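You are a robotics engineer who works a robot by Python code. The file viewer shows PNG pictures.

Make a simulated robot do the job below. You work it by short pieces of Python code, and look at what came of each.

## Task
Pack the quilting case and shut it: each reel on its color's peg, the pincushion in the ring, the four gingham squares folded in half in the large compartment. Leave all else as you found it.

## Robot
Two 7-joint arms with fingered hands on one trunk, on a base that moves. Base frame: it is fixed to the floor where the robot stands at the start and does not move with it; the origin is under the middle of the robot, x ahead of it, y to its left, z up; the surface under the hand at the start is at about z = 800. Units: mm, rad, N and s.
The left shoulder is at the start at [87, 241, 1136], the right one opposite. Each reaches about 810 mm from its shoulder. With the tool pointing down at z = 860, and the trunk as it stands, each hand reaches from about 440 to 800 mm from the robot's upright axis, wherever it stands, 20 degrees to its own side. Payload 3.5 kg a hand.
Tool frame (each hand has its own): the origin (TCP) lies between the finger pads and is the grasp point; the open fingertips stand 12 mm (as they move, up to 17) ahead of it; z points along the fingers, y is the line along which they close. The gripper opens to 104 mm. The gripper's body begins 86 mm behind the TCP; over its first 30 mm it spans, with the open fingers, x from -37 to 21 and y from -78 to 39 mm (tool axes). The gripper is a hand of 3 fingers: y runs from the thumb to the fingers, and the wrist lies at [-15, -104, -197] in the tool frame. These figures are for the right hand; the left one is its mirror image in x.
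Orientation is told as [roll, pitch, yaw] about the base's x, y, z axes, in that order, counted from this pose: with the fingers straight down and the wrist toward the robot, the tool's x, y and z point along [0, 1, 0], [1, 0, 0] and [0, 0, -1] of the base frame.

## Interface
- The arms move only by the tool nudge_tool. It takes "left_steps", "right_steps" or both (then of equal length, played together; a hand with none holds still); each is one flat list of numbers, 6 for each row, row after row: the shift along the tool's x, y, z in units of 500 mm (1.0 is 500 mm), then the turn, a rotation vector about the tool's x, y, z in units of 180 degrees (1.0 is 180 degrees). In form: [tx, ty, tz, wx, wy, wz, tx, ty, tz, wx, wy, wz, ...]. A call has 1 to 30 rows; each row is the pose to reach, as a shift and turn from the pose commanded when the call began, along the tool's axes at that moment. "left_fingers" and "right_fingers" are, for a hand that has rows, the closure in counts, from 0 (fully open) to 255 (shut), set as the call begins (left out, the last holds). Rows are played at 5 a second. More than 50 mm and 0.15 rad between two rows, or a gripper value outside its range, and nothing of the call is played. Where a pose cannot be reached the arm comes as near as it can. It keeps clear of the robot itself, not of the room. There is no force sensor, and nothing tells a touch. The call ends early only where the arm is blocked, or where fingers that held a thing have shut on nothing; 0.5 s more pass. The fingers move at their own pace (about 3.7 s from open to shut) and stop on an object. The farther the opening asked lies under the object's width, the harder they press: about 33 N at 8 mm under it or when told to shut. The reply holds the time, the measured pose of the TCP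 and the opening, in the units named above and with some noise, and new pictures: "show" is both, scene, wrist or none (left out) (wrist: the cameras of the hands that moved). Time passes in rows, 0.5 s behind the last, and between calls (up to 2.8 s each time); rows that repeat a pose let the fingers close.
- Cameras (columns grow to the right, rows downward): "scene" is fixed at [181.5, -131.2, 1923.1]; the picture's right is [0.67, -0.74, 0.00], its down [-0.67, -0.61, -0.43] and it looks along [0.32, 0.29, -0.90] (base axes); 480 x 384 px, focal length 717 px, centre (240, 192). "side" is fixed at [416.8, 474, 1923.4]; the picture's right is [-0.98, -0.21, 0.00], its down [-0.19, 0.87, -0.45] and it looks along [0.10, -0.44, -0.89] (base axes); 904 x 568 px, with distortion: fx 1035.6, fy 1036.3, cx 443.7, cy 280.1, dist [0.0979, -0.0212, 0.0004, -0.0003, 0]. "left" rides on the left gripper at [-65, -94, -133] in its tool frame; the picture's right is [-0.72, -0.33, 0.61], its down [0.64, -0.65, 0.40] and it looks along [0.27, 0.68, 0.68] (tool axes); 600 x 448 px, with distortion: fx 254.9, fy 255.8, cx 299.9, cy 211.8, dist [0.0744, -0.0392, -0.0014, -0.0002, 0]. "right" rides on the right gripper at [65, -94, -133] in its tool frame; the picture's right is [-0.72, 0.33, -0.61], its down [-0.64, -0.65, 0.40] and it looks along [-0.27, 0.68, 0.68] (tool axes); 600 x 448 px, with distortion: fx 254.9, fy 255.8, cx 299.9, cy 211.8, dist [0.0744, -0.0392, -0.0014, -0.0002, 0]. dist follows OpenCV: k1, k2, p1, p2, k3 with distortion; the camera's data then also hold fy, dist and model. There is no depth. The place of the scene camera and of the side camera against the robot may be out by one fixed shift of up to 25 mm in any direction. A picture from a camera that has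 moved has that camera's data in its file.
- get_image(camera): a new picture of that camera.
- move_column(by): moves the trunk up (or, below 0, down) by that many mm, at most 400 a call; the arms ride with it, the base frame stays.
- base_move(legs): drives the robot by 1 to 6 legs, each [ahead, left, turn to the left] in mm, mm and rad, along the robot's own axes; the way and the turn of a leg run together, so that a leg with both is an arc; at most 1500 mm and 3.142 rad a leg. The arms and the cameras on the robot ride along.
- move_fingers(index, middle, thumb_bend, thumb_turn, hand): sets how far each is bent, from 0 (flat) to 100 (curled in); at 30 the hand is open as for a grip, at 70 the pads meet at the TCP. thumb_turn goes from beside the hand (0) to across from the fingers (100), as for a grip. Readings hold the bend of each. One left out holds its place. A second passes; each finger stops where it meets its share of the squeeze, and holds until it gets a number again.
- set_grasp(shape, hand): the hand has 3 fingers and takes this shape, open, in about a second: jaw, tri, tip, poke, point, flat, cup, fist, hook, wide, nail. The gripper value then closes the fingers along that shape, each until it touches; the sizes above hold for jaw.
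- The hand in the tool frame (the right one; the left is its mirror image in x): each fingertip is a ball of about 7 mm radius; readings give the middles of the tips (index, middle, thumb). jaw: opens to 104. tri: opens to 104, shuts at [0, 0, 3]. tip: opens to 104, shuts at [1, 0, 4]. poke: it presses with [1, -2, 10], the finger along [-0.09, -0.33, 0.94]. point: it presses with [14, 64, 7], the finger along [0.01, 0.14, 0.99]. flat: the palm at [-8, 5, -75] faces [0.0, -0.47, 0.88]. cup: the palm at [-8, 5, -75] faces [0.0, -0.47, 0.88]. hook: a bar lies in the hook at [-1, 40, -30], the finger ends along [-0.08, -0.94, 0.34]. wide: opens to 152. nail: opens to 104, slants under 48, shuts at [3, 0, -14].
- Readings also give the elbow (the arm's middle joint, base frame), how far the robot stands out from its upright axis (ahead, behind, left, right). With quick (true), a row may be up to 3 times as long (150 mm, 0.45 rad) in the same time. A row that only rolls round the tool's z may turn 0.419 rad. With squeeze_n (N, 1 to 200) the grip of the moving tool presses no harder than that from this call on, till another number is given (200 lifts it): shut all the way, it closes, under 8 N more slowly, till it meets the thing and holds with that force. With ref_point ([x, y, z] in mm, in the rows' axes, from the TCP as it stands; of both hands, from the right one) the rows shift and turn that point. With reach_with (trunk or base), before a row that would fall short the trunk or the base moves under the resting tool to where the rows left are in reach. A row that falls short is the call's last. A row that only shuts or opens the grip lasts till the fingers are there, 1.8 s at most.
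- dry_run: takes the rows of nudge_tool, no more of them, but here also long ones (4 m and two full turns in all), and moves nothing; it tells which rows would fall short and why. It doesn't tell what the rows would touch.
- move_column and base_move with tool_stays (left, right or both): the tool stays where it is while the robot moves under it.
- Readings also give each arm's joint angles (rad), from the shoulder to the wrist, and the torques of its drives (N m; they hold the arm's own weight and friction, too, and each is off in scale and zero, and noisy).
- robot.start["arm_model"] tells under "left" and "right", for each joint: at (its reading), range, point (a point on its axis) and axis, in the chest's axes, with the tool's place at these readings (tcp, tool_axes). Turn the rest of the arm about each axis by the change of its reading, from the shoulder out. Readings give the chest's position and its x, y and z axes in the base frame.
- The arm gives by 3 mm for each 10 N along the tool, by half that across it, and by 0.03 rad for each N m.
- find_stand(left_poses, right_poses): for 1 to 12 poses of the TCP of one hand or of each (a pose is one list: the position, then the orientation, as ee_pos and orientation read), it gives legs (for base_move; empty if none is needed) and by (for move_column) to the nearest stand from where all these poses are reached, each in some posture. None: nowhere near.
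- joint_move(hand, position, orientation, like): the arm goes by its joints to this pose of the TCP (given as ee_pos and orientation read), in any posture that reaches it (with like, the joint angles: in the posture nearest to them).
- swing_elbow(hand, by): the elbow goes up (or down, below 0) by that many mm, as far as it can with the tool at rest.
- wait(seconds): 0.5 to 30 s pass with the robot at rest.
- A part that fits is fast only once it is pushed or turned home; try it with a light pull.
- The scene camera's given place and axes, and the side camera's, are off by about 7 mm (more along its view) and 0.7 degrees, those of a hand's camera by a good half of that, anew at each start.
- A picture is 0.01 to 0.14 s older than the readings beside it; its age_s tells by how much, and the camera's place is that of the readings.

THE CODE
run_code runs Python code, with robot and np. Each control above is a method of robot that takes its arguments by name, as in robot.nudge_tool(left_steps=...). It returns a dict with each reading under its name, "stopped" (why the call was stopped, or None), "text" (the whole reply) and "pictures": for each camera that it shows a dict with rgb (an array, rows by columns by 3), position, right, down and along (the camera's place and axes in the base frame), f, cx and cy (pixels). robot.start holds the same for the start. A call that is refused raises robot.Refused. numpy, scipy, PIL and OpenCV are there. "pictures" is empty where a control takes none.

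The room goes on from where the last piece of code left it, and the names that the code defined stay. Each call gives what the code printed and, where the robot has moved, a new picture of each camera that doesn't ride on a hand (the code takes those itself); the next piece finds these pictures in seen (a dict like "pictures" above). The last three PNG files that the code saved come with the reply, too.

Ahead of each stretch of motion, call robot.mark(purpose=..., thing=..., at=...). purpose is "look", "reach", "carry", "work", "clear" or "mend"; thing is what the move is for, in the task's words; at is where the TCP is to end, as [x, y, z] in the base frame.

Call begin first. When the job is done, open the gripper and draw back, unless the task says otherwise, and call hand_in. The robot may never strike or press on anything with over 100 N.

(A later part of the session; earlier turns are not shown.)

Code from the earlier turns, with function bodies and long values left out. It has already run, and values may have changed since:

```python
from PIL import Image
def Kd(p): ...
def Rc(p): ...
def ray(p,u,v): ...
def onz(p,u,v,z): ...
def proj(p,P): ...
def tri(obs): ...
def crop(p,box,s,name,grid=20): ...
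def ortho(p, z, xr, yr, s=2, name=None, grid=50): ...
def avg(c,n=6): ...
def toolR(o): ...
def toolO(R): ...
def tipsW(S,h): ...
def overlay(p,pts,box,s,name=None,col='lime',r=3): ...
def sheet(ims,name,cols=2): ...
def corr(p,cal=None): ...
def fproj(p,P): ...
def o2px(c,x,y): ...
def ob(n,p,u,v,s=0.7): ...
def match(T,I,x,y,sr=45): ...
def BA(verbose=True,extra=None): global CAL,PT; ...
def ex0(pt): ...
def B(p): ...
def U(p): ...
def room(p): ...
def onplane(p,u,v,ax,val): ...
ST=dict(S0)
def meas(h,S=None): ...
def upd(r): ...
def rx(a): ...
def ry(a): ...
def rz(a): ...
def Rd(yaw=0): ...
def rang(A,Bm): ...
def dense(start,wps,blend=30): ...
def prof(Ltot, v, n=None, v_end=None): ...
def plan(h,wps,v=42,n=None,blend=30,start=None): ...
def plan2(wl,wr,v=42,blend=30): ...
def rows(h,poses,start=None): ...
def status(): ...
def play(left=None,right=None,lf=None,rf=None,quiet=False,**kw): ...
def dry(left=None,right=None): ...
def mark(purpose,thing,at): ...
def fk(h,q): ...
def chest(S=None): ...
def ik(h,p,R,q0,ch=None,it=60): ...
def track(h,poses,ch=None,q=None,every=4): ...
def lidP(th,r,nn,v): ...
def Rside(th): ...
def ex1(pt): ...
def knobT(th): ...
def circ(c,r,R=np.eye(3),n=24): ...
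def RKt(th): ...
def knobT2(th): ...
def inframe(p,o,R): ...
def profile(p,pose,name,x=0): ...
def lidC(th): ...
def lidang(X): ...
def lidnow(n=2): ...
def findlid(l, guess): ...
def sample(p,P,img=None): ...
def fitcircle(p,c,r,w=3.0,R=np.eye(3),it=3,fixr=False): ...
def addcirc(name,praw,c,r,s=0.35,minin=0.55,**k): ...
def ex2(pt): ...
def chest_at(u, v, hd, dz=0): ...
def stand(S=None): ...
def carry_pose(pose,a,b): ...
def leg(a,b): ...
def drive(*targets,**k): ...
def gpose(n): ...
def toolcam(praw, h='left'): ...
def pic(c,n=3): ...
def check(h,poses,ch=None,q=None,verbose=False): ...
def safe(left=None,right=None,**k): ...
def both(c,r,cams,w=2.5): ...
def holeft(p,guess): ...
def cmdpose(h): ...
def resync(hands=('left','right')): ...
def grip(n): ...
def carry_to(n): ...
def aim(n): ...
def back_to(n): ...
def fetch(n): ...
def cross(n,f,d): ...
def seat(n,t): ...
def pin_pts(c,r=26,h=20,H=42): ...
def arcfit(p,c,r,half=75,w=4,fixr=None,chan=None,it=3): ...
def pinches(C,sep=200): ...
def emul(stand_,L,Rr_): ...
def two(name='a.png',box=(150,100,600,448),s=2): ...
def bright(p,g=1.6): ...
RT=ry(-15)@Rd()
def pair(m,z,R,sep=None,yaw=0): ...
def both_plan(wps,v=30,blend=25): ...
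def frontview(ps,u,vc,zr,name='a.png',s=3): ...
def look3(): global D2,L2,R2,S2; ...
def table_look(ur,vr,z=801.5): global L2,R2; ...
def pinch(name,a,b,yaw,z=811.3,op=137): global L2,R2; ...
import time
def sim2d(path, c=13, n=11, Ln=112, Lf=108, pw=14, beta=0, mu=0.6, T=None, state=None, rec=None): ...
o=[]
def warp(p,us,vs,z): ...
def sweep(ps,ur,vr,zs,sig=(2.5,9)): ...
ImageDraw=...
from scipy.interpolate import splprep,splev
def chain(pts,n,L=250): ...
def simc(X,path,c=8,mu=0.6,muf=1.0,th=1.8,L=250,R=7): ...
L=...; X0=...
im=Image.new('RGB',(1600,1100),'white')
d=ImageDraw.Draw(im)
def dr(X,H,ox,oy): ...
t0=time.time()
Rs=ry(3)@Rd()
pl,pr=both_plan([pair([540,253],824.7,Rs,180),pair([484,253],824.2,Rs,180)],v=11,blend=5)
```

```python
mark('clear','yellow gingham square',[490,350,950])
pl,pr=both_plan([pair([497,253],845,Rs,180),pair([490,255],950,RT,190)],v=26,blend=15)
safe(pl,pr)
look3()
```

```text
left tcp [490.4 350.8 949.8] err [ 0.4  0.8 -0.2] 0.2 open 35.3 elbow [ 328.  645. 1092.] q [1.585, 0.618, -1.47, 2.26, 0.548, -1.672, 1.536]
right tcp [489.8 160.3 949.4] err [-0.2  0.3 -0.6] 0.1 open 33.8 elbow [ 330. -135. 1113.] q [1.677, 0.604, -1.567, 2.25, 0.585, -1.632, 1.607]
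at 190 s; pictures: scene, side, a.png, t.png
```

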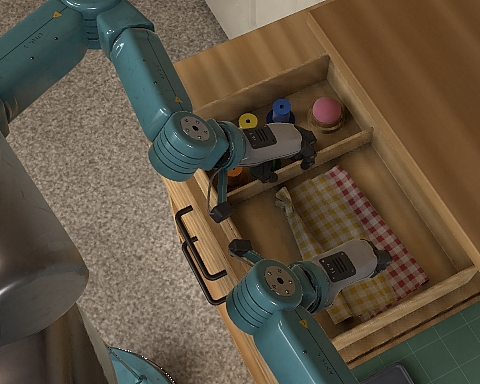

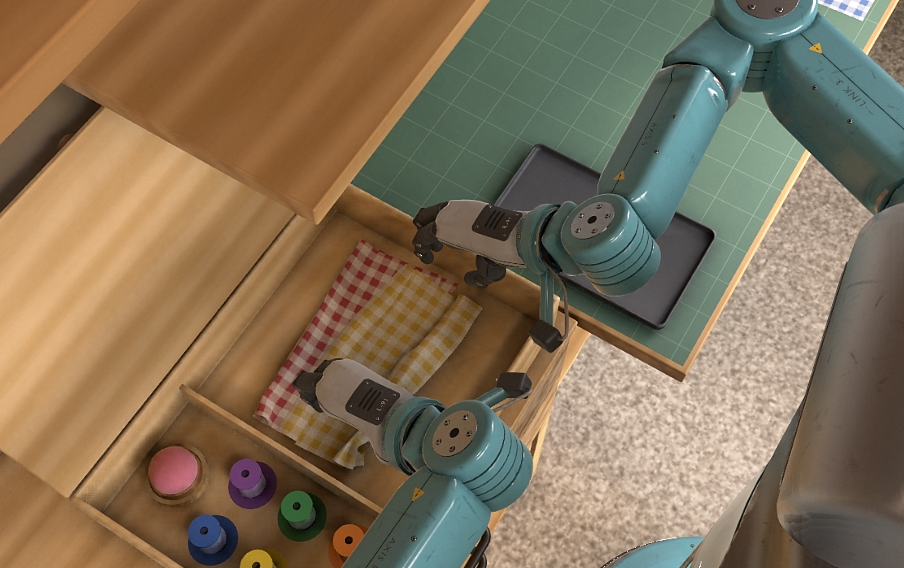

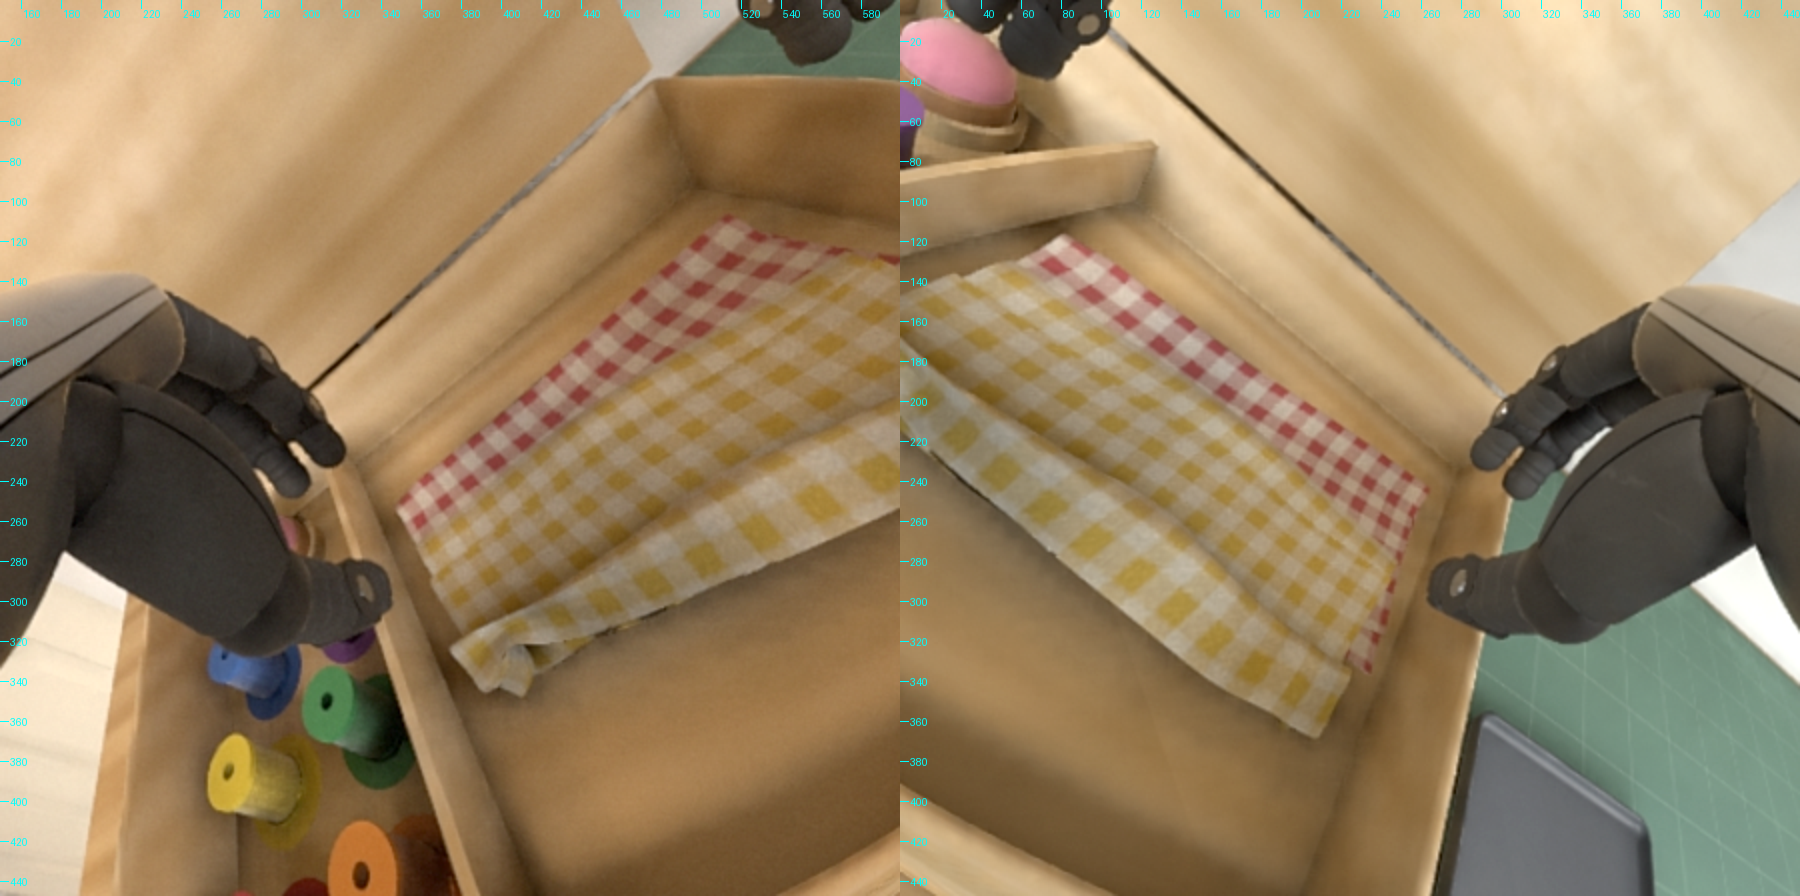

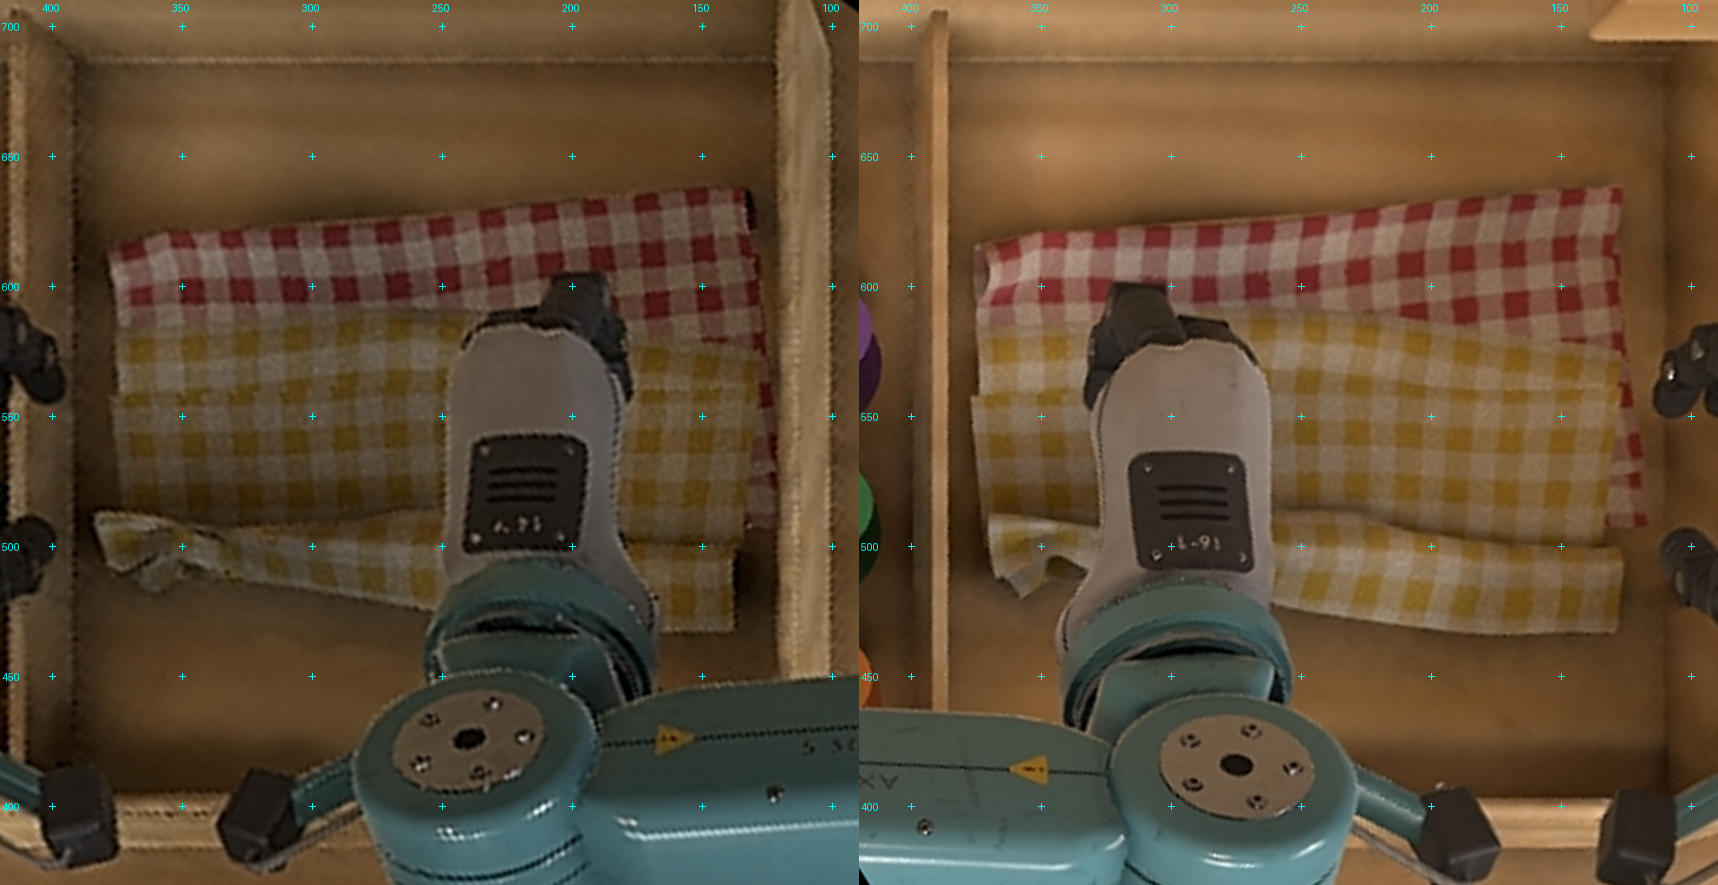

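```python
L2=pic('left',6);R2=pic('right',6);D2=pic('side',6);S2=pic('scene',6)
def profiles(ps,ur,vlist,zr=(802,840),name='t.png'):
    zs=np.arange(zr[0],zr[1],0.5);us,vs,C=sweep(ps,ur,(min(vlist)-20,max(vlist)+20),zs,sig=(2,6));ims=[]
    for v in vlist:
        j=int(np.argmin(abs(vs-v)));s=np.clip(C[::-1,::-1,j],0,1)**4
        im=Image.fromarray((s*255).astype(np.uint8)).convert('RGB').resize((len(us)*5,len(zs)*5//2),Image.BILINEAR);d=ImageDraw.Draw(im);d.text((2,2),'v=%d'%v,fill=(255,255,0))
        for u in range(int(ur[0]//20+1)*20,ur[1],20): d.text(((u-ur[0]-1)*5,im.size[1]-12),'|%d'%u,fill=(0,255,255))
        for z in range(810,zr[1],10): d.text((0,(zr[1]-z)*5-6),'-%d'%z,fill=(0,255,255))
        ims.append(im)
    sheet(ims,name,2)
profiles([room(L2),room(R2)],(450,620),(350,335,310,280,250,215,180,160))
sheet([overlay(bright(room(L2),1.2),[],(355,270,475,370),7),overlay(bright(room(R2),1.2),[],(140,270,260,380),7),overlay(bright(room(D2),1.5),[],(290,400,390,480),9),overlay(bright(room(S2),1.7),[],(260,160,350,240),9)],'a.png',2)
```

```text
at 190 s; pictures: t.png, a.png
```

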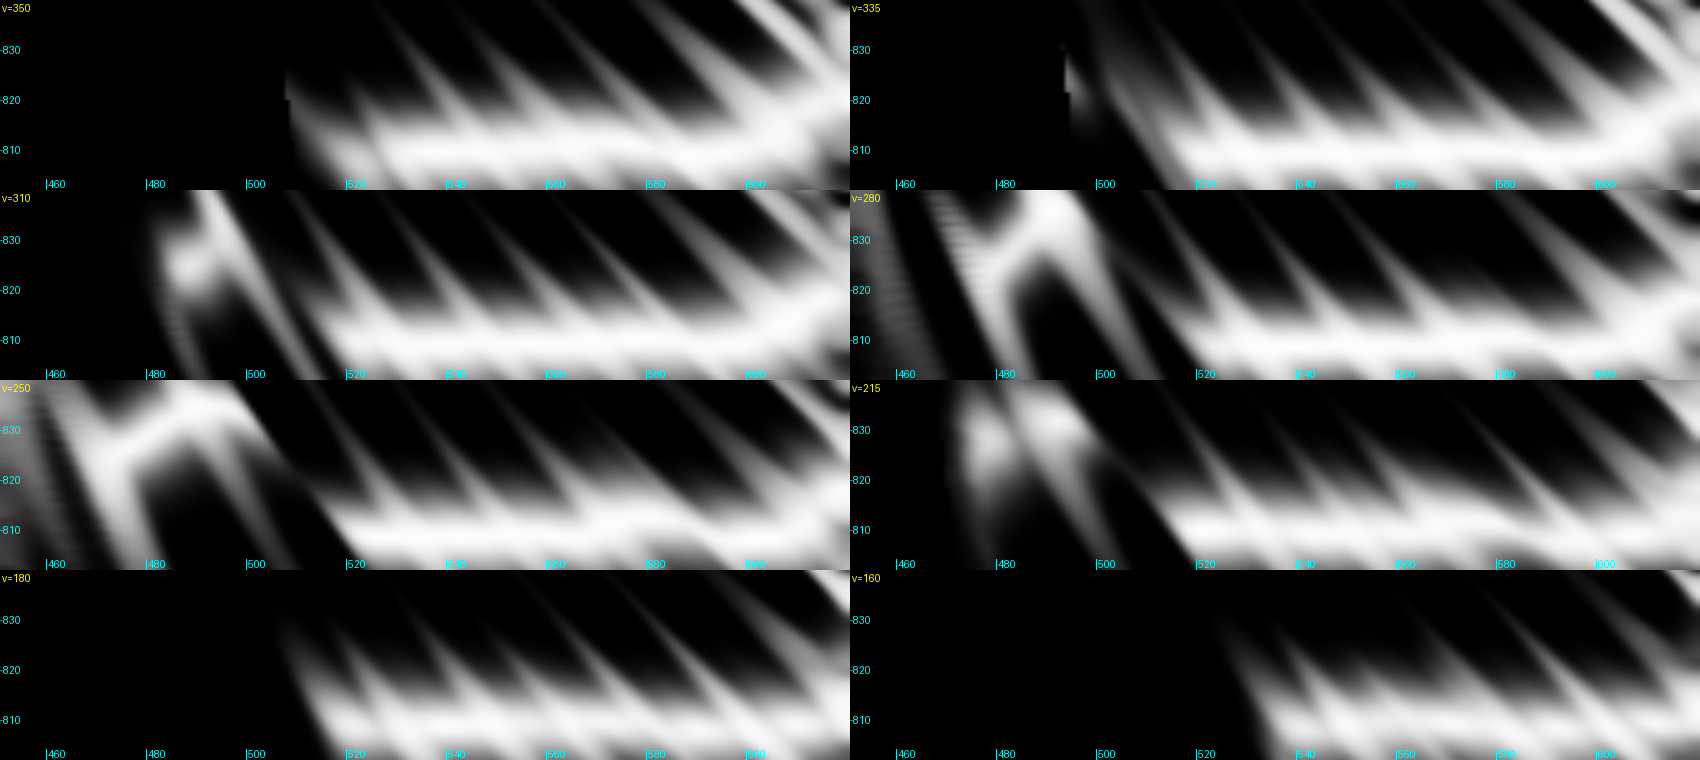

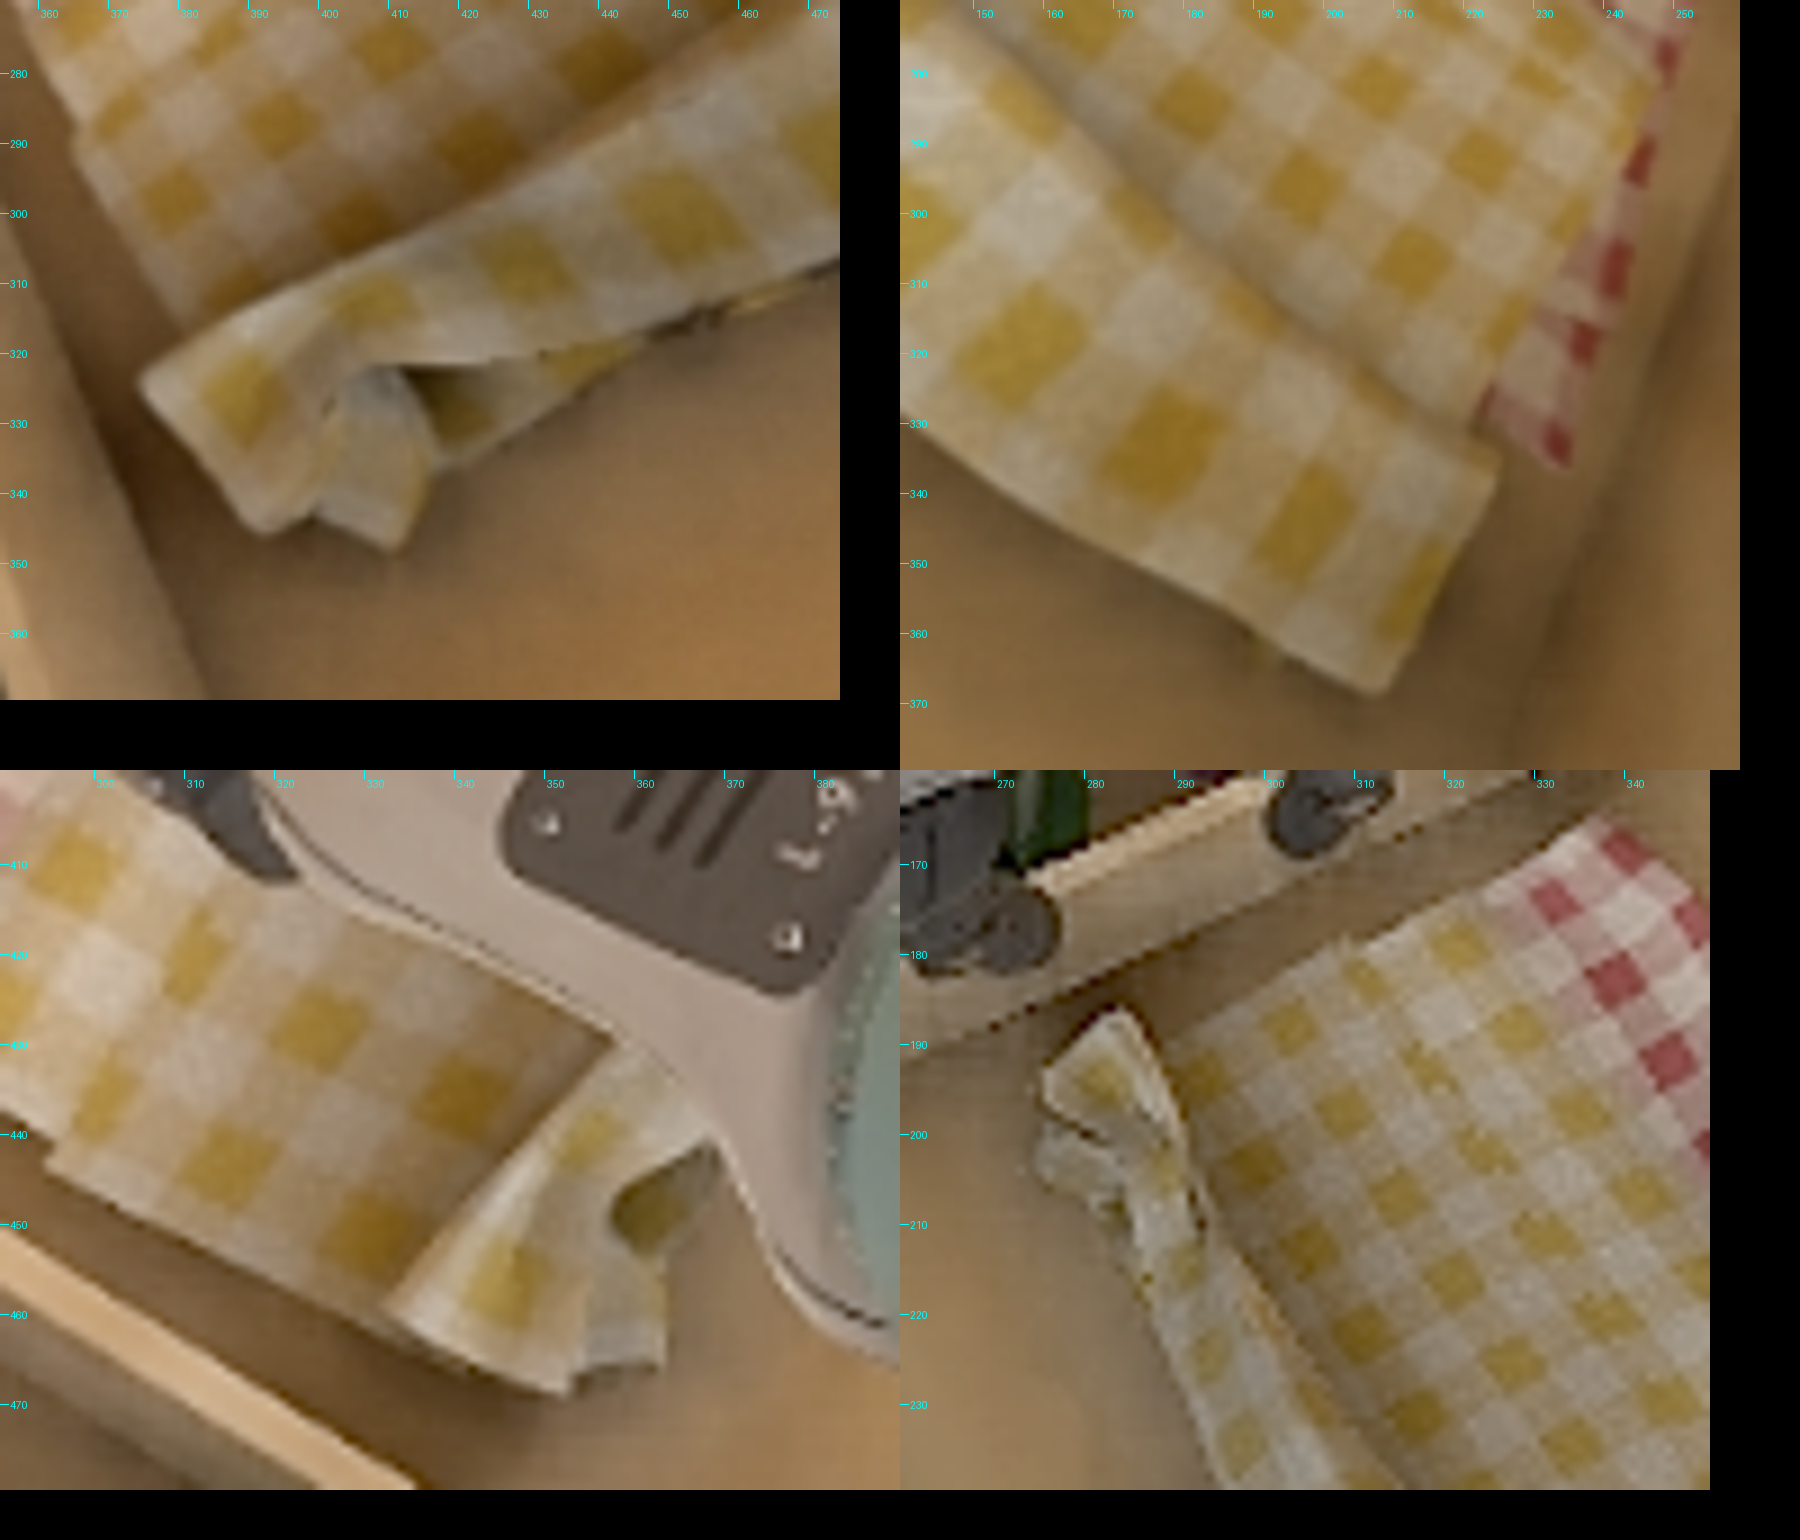

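```python
for nm,p,px in (('L',L2,(418,336)),('L',L2,(440,322)),('L',L2,(468,312)),('L',L2,(410,348)),('R',R2,(191,363)),('R',R2,(207,368))):
    print(nm,px,np.round(onz(room(p),px,808),0),np.round(onz(room(p),px,820),0))
o=[]
for p,z in ((R2,825),(L2,825)):
    ortho(bright(room(p),1.3),z,(450,600),(110,390),4,'t.png',grid=25); o.append(Image.open('t.png').copy())
sheet(o,'t.png',1)
```

```text
Traceback (most recent call last):
  File "code80", line 3, in <module>
    print(nm,px,np.round(onz(room(p),px,808),0),np.round(onz(room(p),px,820),0))
                         ~~~^^^^^^^^^^^^^^^^
TypeError: onz() missing 1 required positional argument: 'z'
at 190 s; pictures: none, as the robot has not moved
```

```python
for nm,p,px in (('L',L2,(418,336)),('L',L2,(440,322)),('L',L2,(468,312)),('L',L2,(410,348)),('R',R2,(191,363)),('R',R2,(207,368))):
    print(nm,px,np.round(onz(room(p),*px,808),0),np.round(onz(room(p),*px,820),0))
o=[]
for p,z in ((R2,825),(L2,825)):
    ortho(bright(room(p),1.3),z,(450,600),(110,390),4,'t.png',grid=25); o.append(Image.open('t.png').copy())
sheet(o,'t.png',1)
```

```text
L (418, 336) [488. 351. 808.] [482. 348. 820.]
L (440, 322) [489. 328. 808.] [483. 327. 820.]
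L (468, 312) [484. 305. 808.] [479. 305. 820.]
L (410, 348) [483. 363. 808.] [478. 359. 820.]
R (191, 363) [468. 147. 808.] [463. 150. 820.]
R (207, 368) [471. 131. 808.] [465. 136. 820.]
at 190 s; pictures: t.png
```

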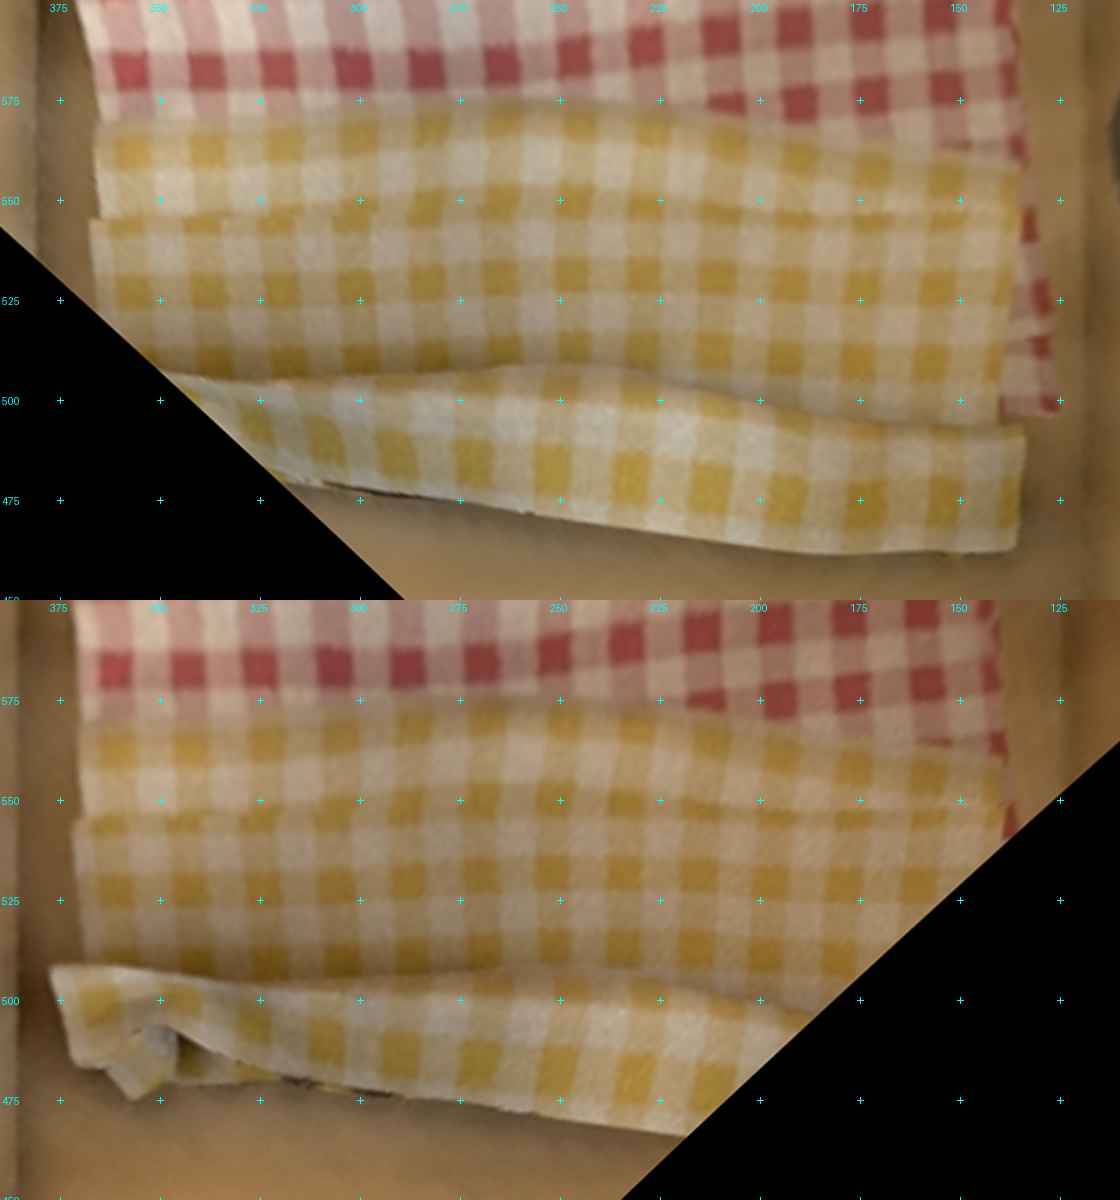

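```python
def Rt(t): return ry(-t)@Rd()
ZS=817.2
mark('mend','yellow gingham square',[519,332,ZS])
pl,pr=plan2([([518,332,865],Rt(3.7)),([518.7,332,ZS],Rt(3.7))],[([503,154,865],Rt(3.7)),([503,154,ZS],Rt(3.7))],v=26,blend=20)
safe(pl,pr)
print(ST['left_fingertips'],ST['right_fingertips'])
def ramp(v,u0,u1,t0,t1,n,step=2.8):
    out=[]
    for i in range(1,n+1):
        f=min(1,i*step/abs(u1-u0));out.append((np.array([u0+(u1-u0)*f,v,ZS]),Rt(t0+(t1-t0)*f)))
    return out
play(ramp(332,518.7,536,3.7,2.2,7),ramp(154,503,514,3.7,2.6,7),lf=84,rf=115)
print(ST['left_fingertips'],ST['right_fingertips'])
look3()
```

```text
left tcp [518.9 332.4 821. ] err [0.2 0.4 3.8] 0.2 open 35.3 elbow [ 328.  616. 1036.] q [1.398, 0.511, -1.557, 1.895, 0.513, -1.412, 1.471]
right tcp [502.4 155.2 821.7] err [-0.6  1.2  4.5] 0.2 open 34.2 elbow [ 322. -129. 1056.] q [1.477, 0.581, -1.665, 1.988, 0.532, -1.382, 1.552]
[[-8.8, 24.8, 3.8], [9.1, 25.1, 3.5], [0.7, -25.0, 2.6]] [[9.3, 23.8, 3.7], [-9.2, 24.3, 4.0], [0.3, -24.9, 3.4]]
left tcp [534.5 331.8 819.9] err [-1.5 -0.2  2.7] 0.4 open 55.4 elbow [ 332.  610. 1042.] q [1.422, 0.492, -1.559, 1.81, 0.574, -1.36, 1.429]
right tcp [514.3 154.6 821. ] err [0.3 0.6 3.8] 0.1 open 59.0 elbow [ 324. -126. 1058.] q [1.482, 0.569, -1.653, 1.929, 0.571, -1.349, 1.513]
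[[-8.2, 31.0, 4.1], [9.1, 30.7, 2.9], [-0.2, -38.0, 2.9]] [[9.3, 35.6, 4.2], [-9.2, 35.9, 4.2], [0.1, -40.0, 2.7]]
at 194 s; pictures: scene, side, a.png, t.png
```

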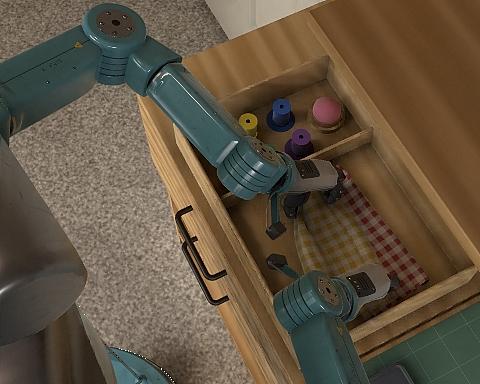

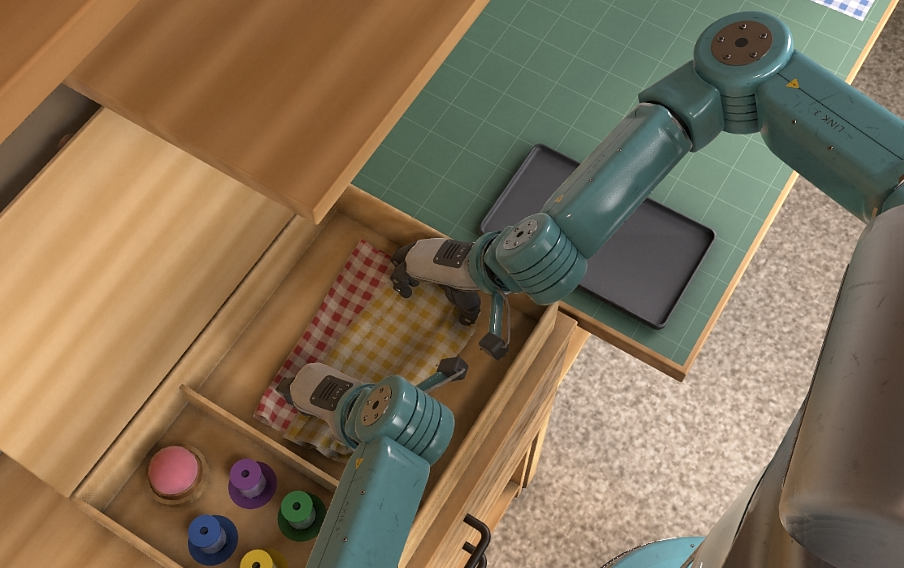

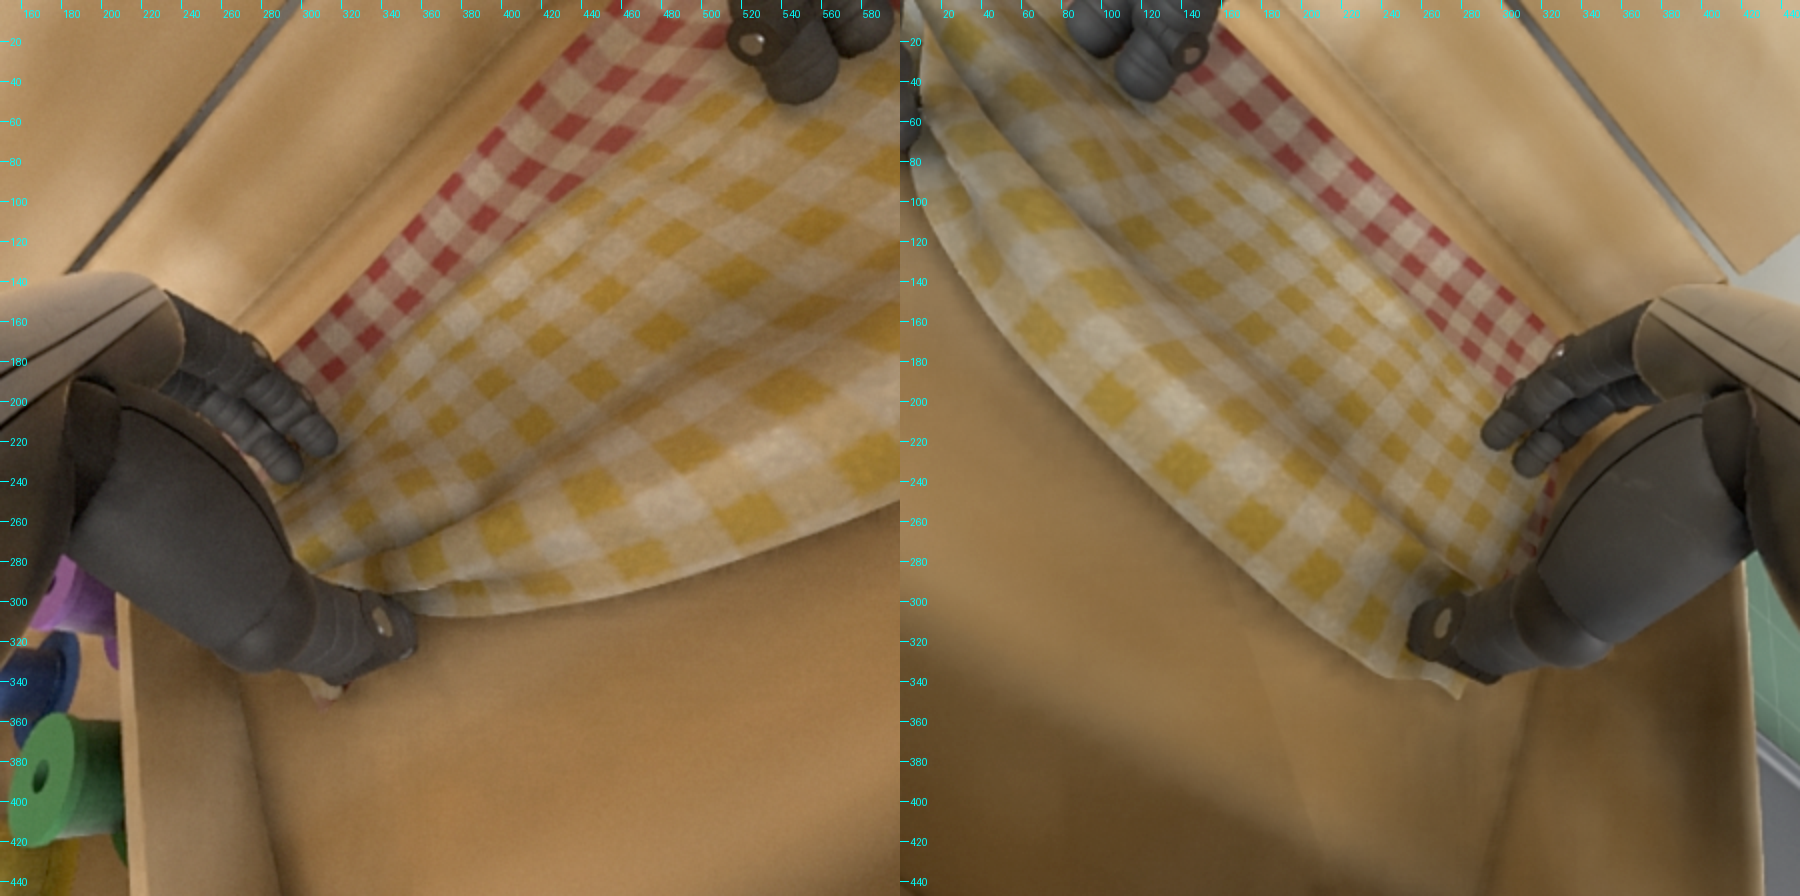

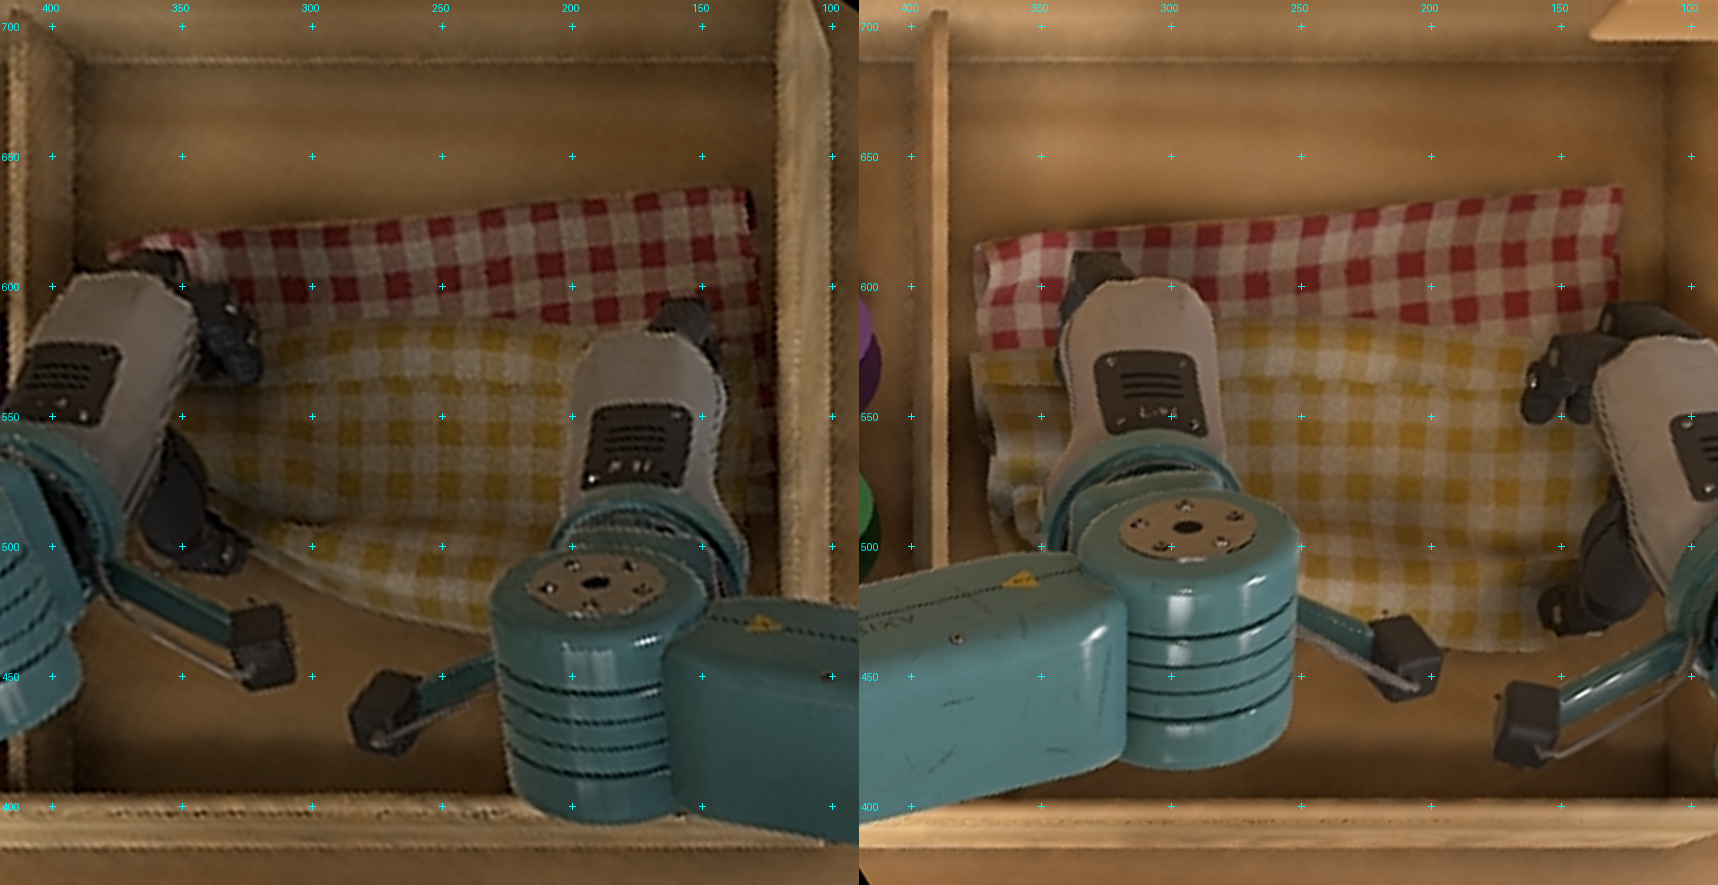

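```python
mark('clear','yellow gingham square',[490,350,950])
pl,pr=plan2([([533,332,850],Rt(3)),([490,350,950],RT)],[([513,154,850],Rt(3)),([490,160,950],RT)],v=28,blend=15)
safe(pl,pr,lf=115,rf=115)
look3()
```

```text
left tcp [489.8 351.5 949.5] err [-0.2  1.5 -0.5] 0.3 open 56.5 elbow [ 328.  646. 1092.] q [1.59, 0.621, -1.47, 2.264, 0.555, -1.676, 1.538]
right tcp [489.8 160.  950.6] err [-0.2 -0.   0.6] 0.2 open 57.6 elbow [ 330. -135. 1114.] q [1.688, 0.602, -1.571, 2.253, 0.592, -1.634, 1.609]
at 196 s; pictures: scene, side, a.png, t.png
```

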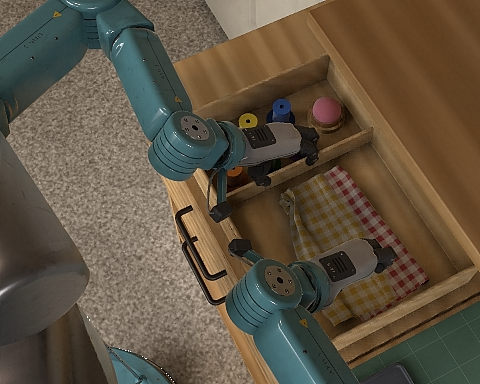

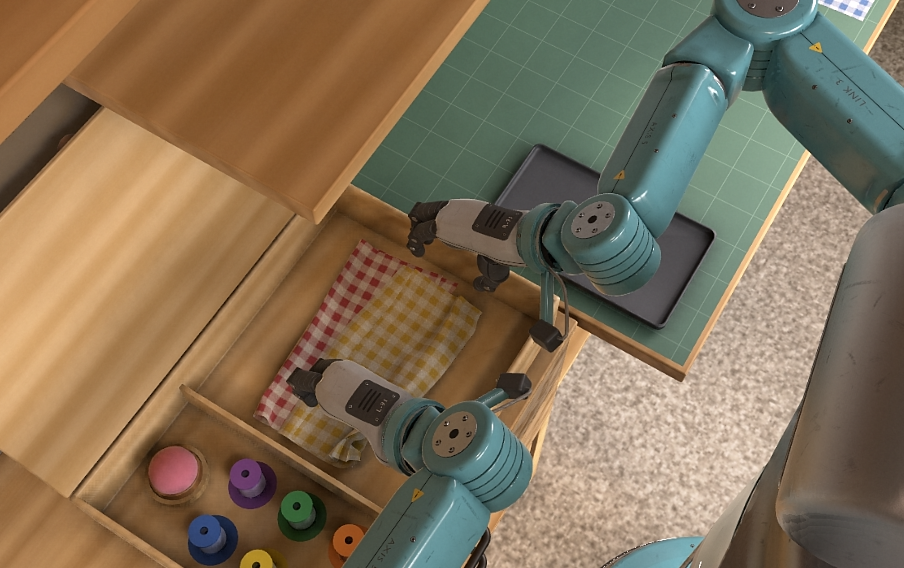

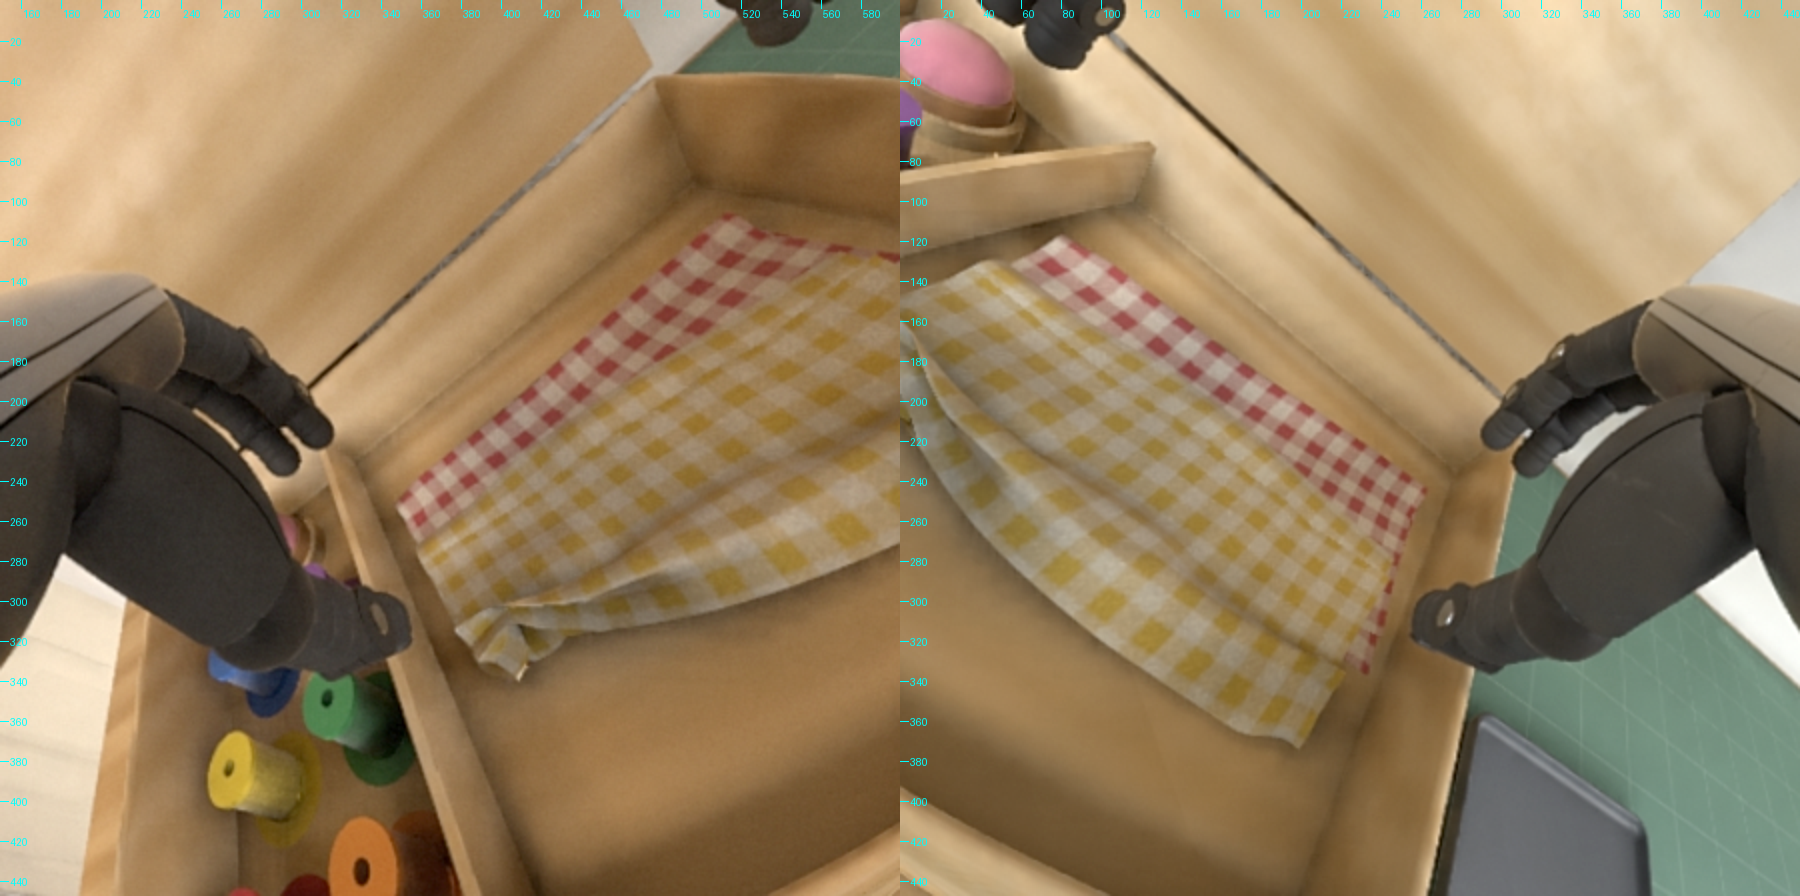

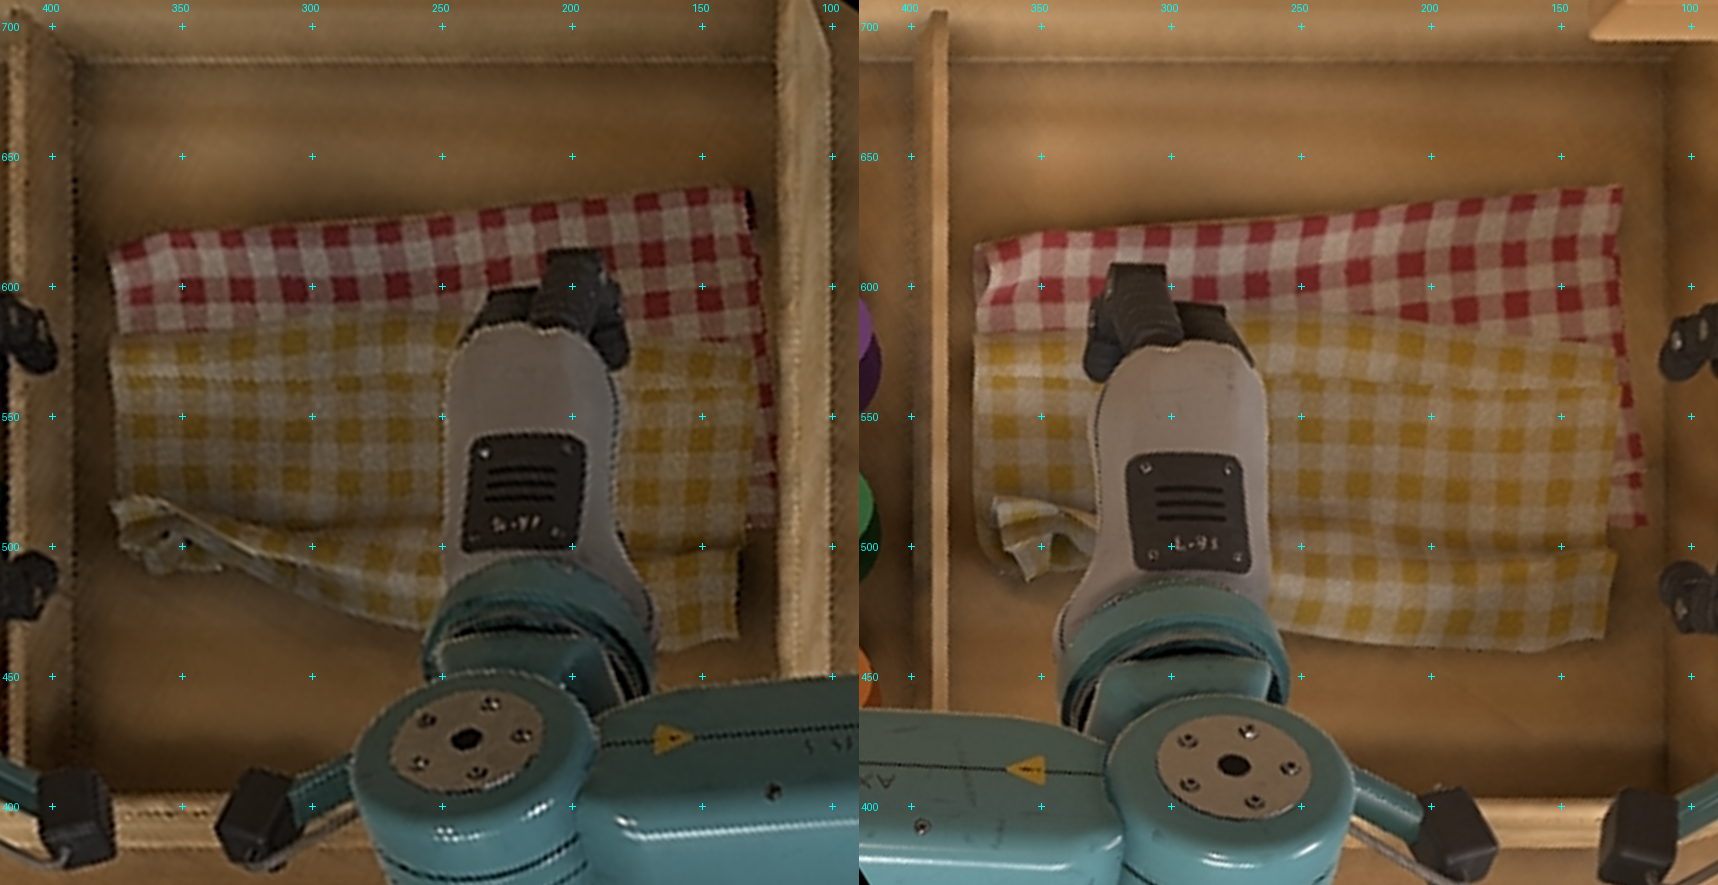

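```python
status()
L2=pic('left',6);R2=pic('right',6);D2=pic('side',6);S2=pic('scene',6)
profiles([room(L2),room(S2)],(450,620),(368,355,340,320,300,280),zr=(802,850))
sheet([overlay(bright(room(L2),1.2),[],(350,255,490,355),6),overlay(bright(room(R2),1.2),[],(0,120,140,290),5),overlay(bright(room(D2),1.5),[],(280,400,380,480),9),overlay(bright(room(S2),1.7),[],(265,160,355,250),9)],'a.png',2)
```

```text
left tcp [489.8 351.5 949.5] err [-0.2  1.5 -0.5] 0.3 open 56.5 elbow [ 328.  646. 1092.] q [1.59, 0.621, -1.47, 2.264, 0.555, -1.676, 1.538]
right tcp [489.8 160.  950.6] err [-0.2 -0.   0.6] 0.2 open 57.6 elbow [ 330. -135. 1114.] q [1.688, 0.602, -1.571, 2.253, 0.592, -1.634, 1.609]
at 196 s; pictures: t.png, a.png
```

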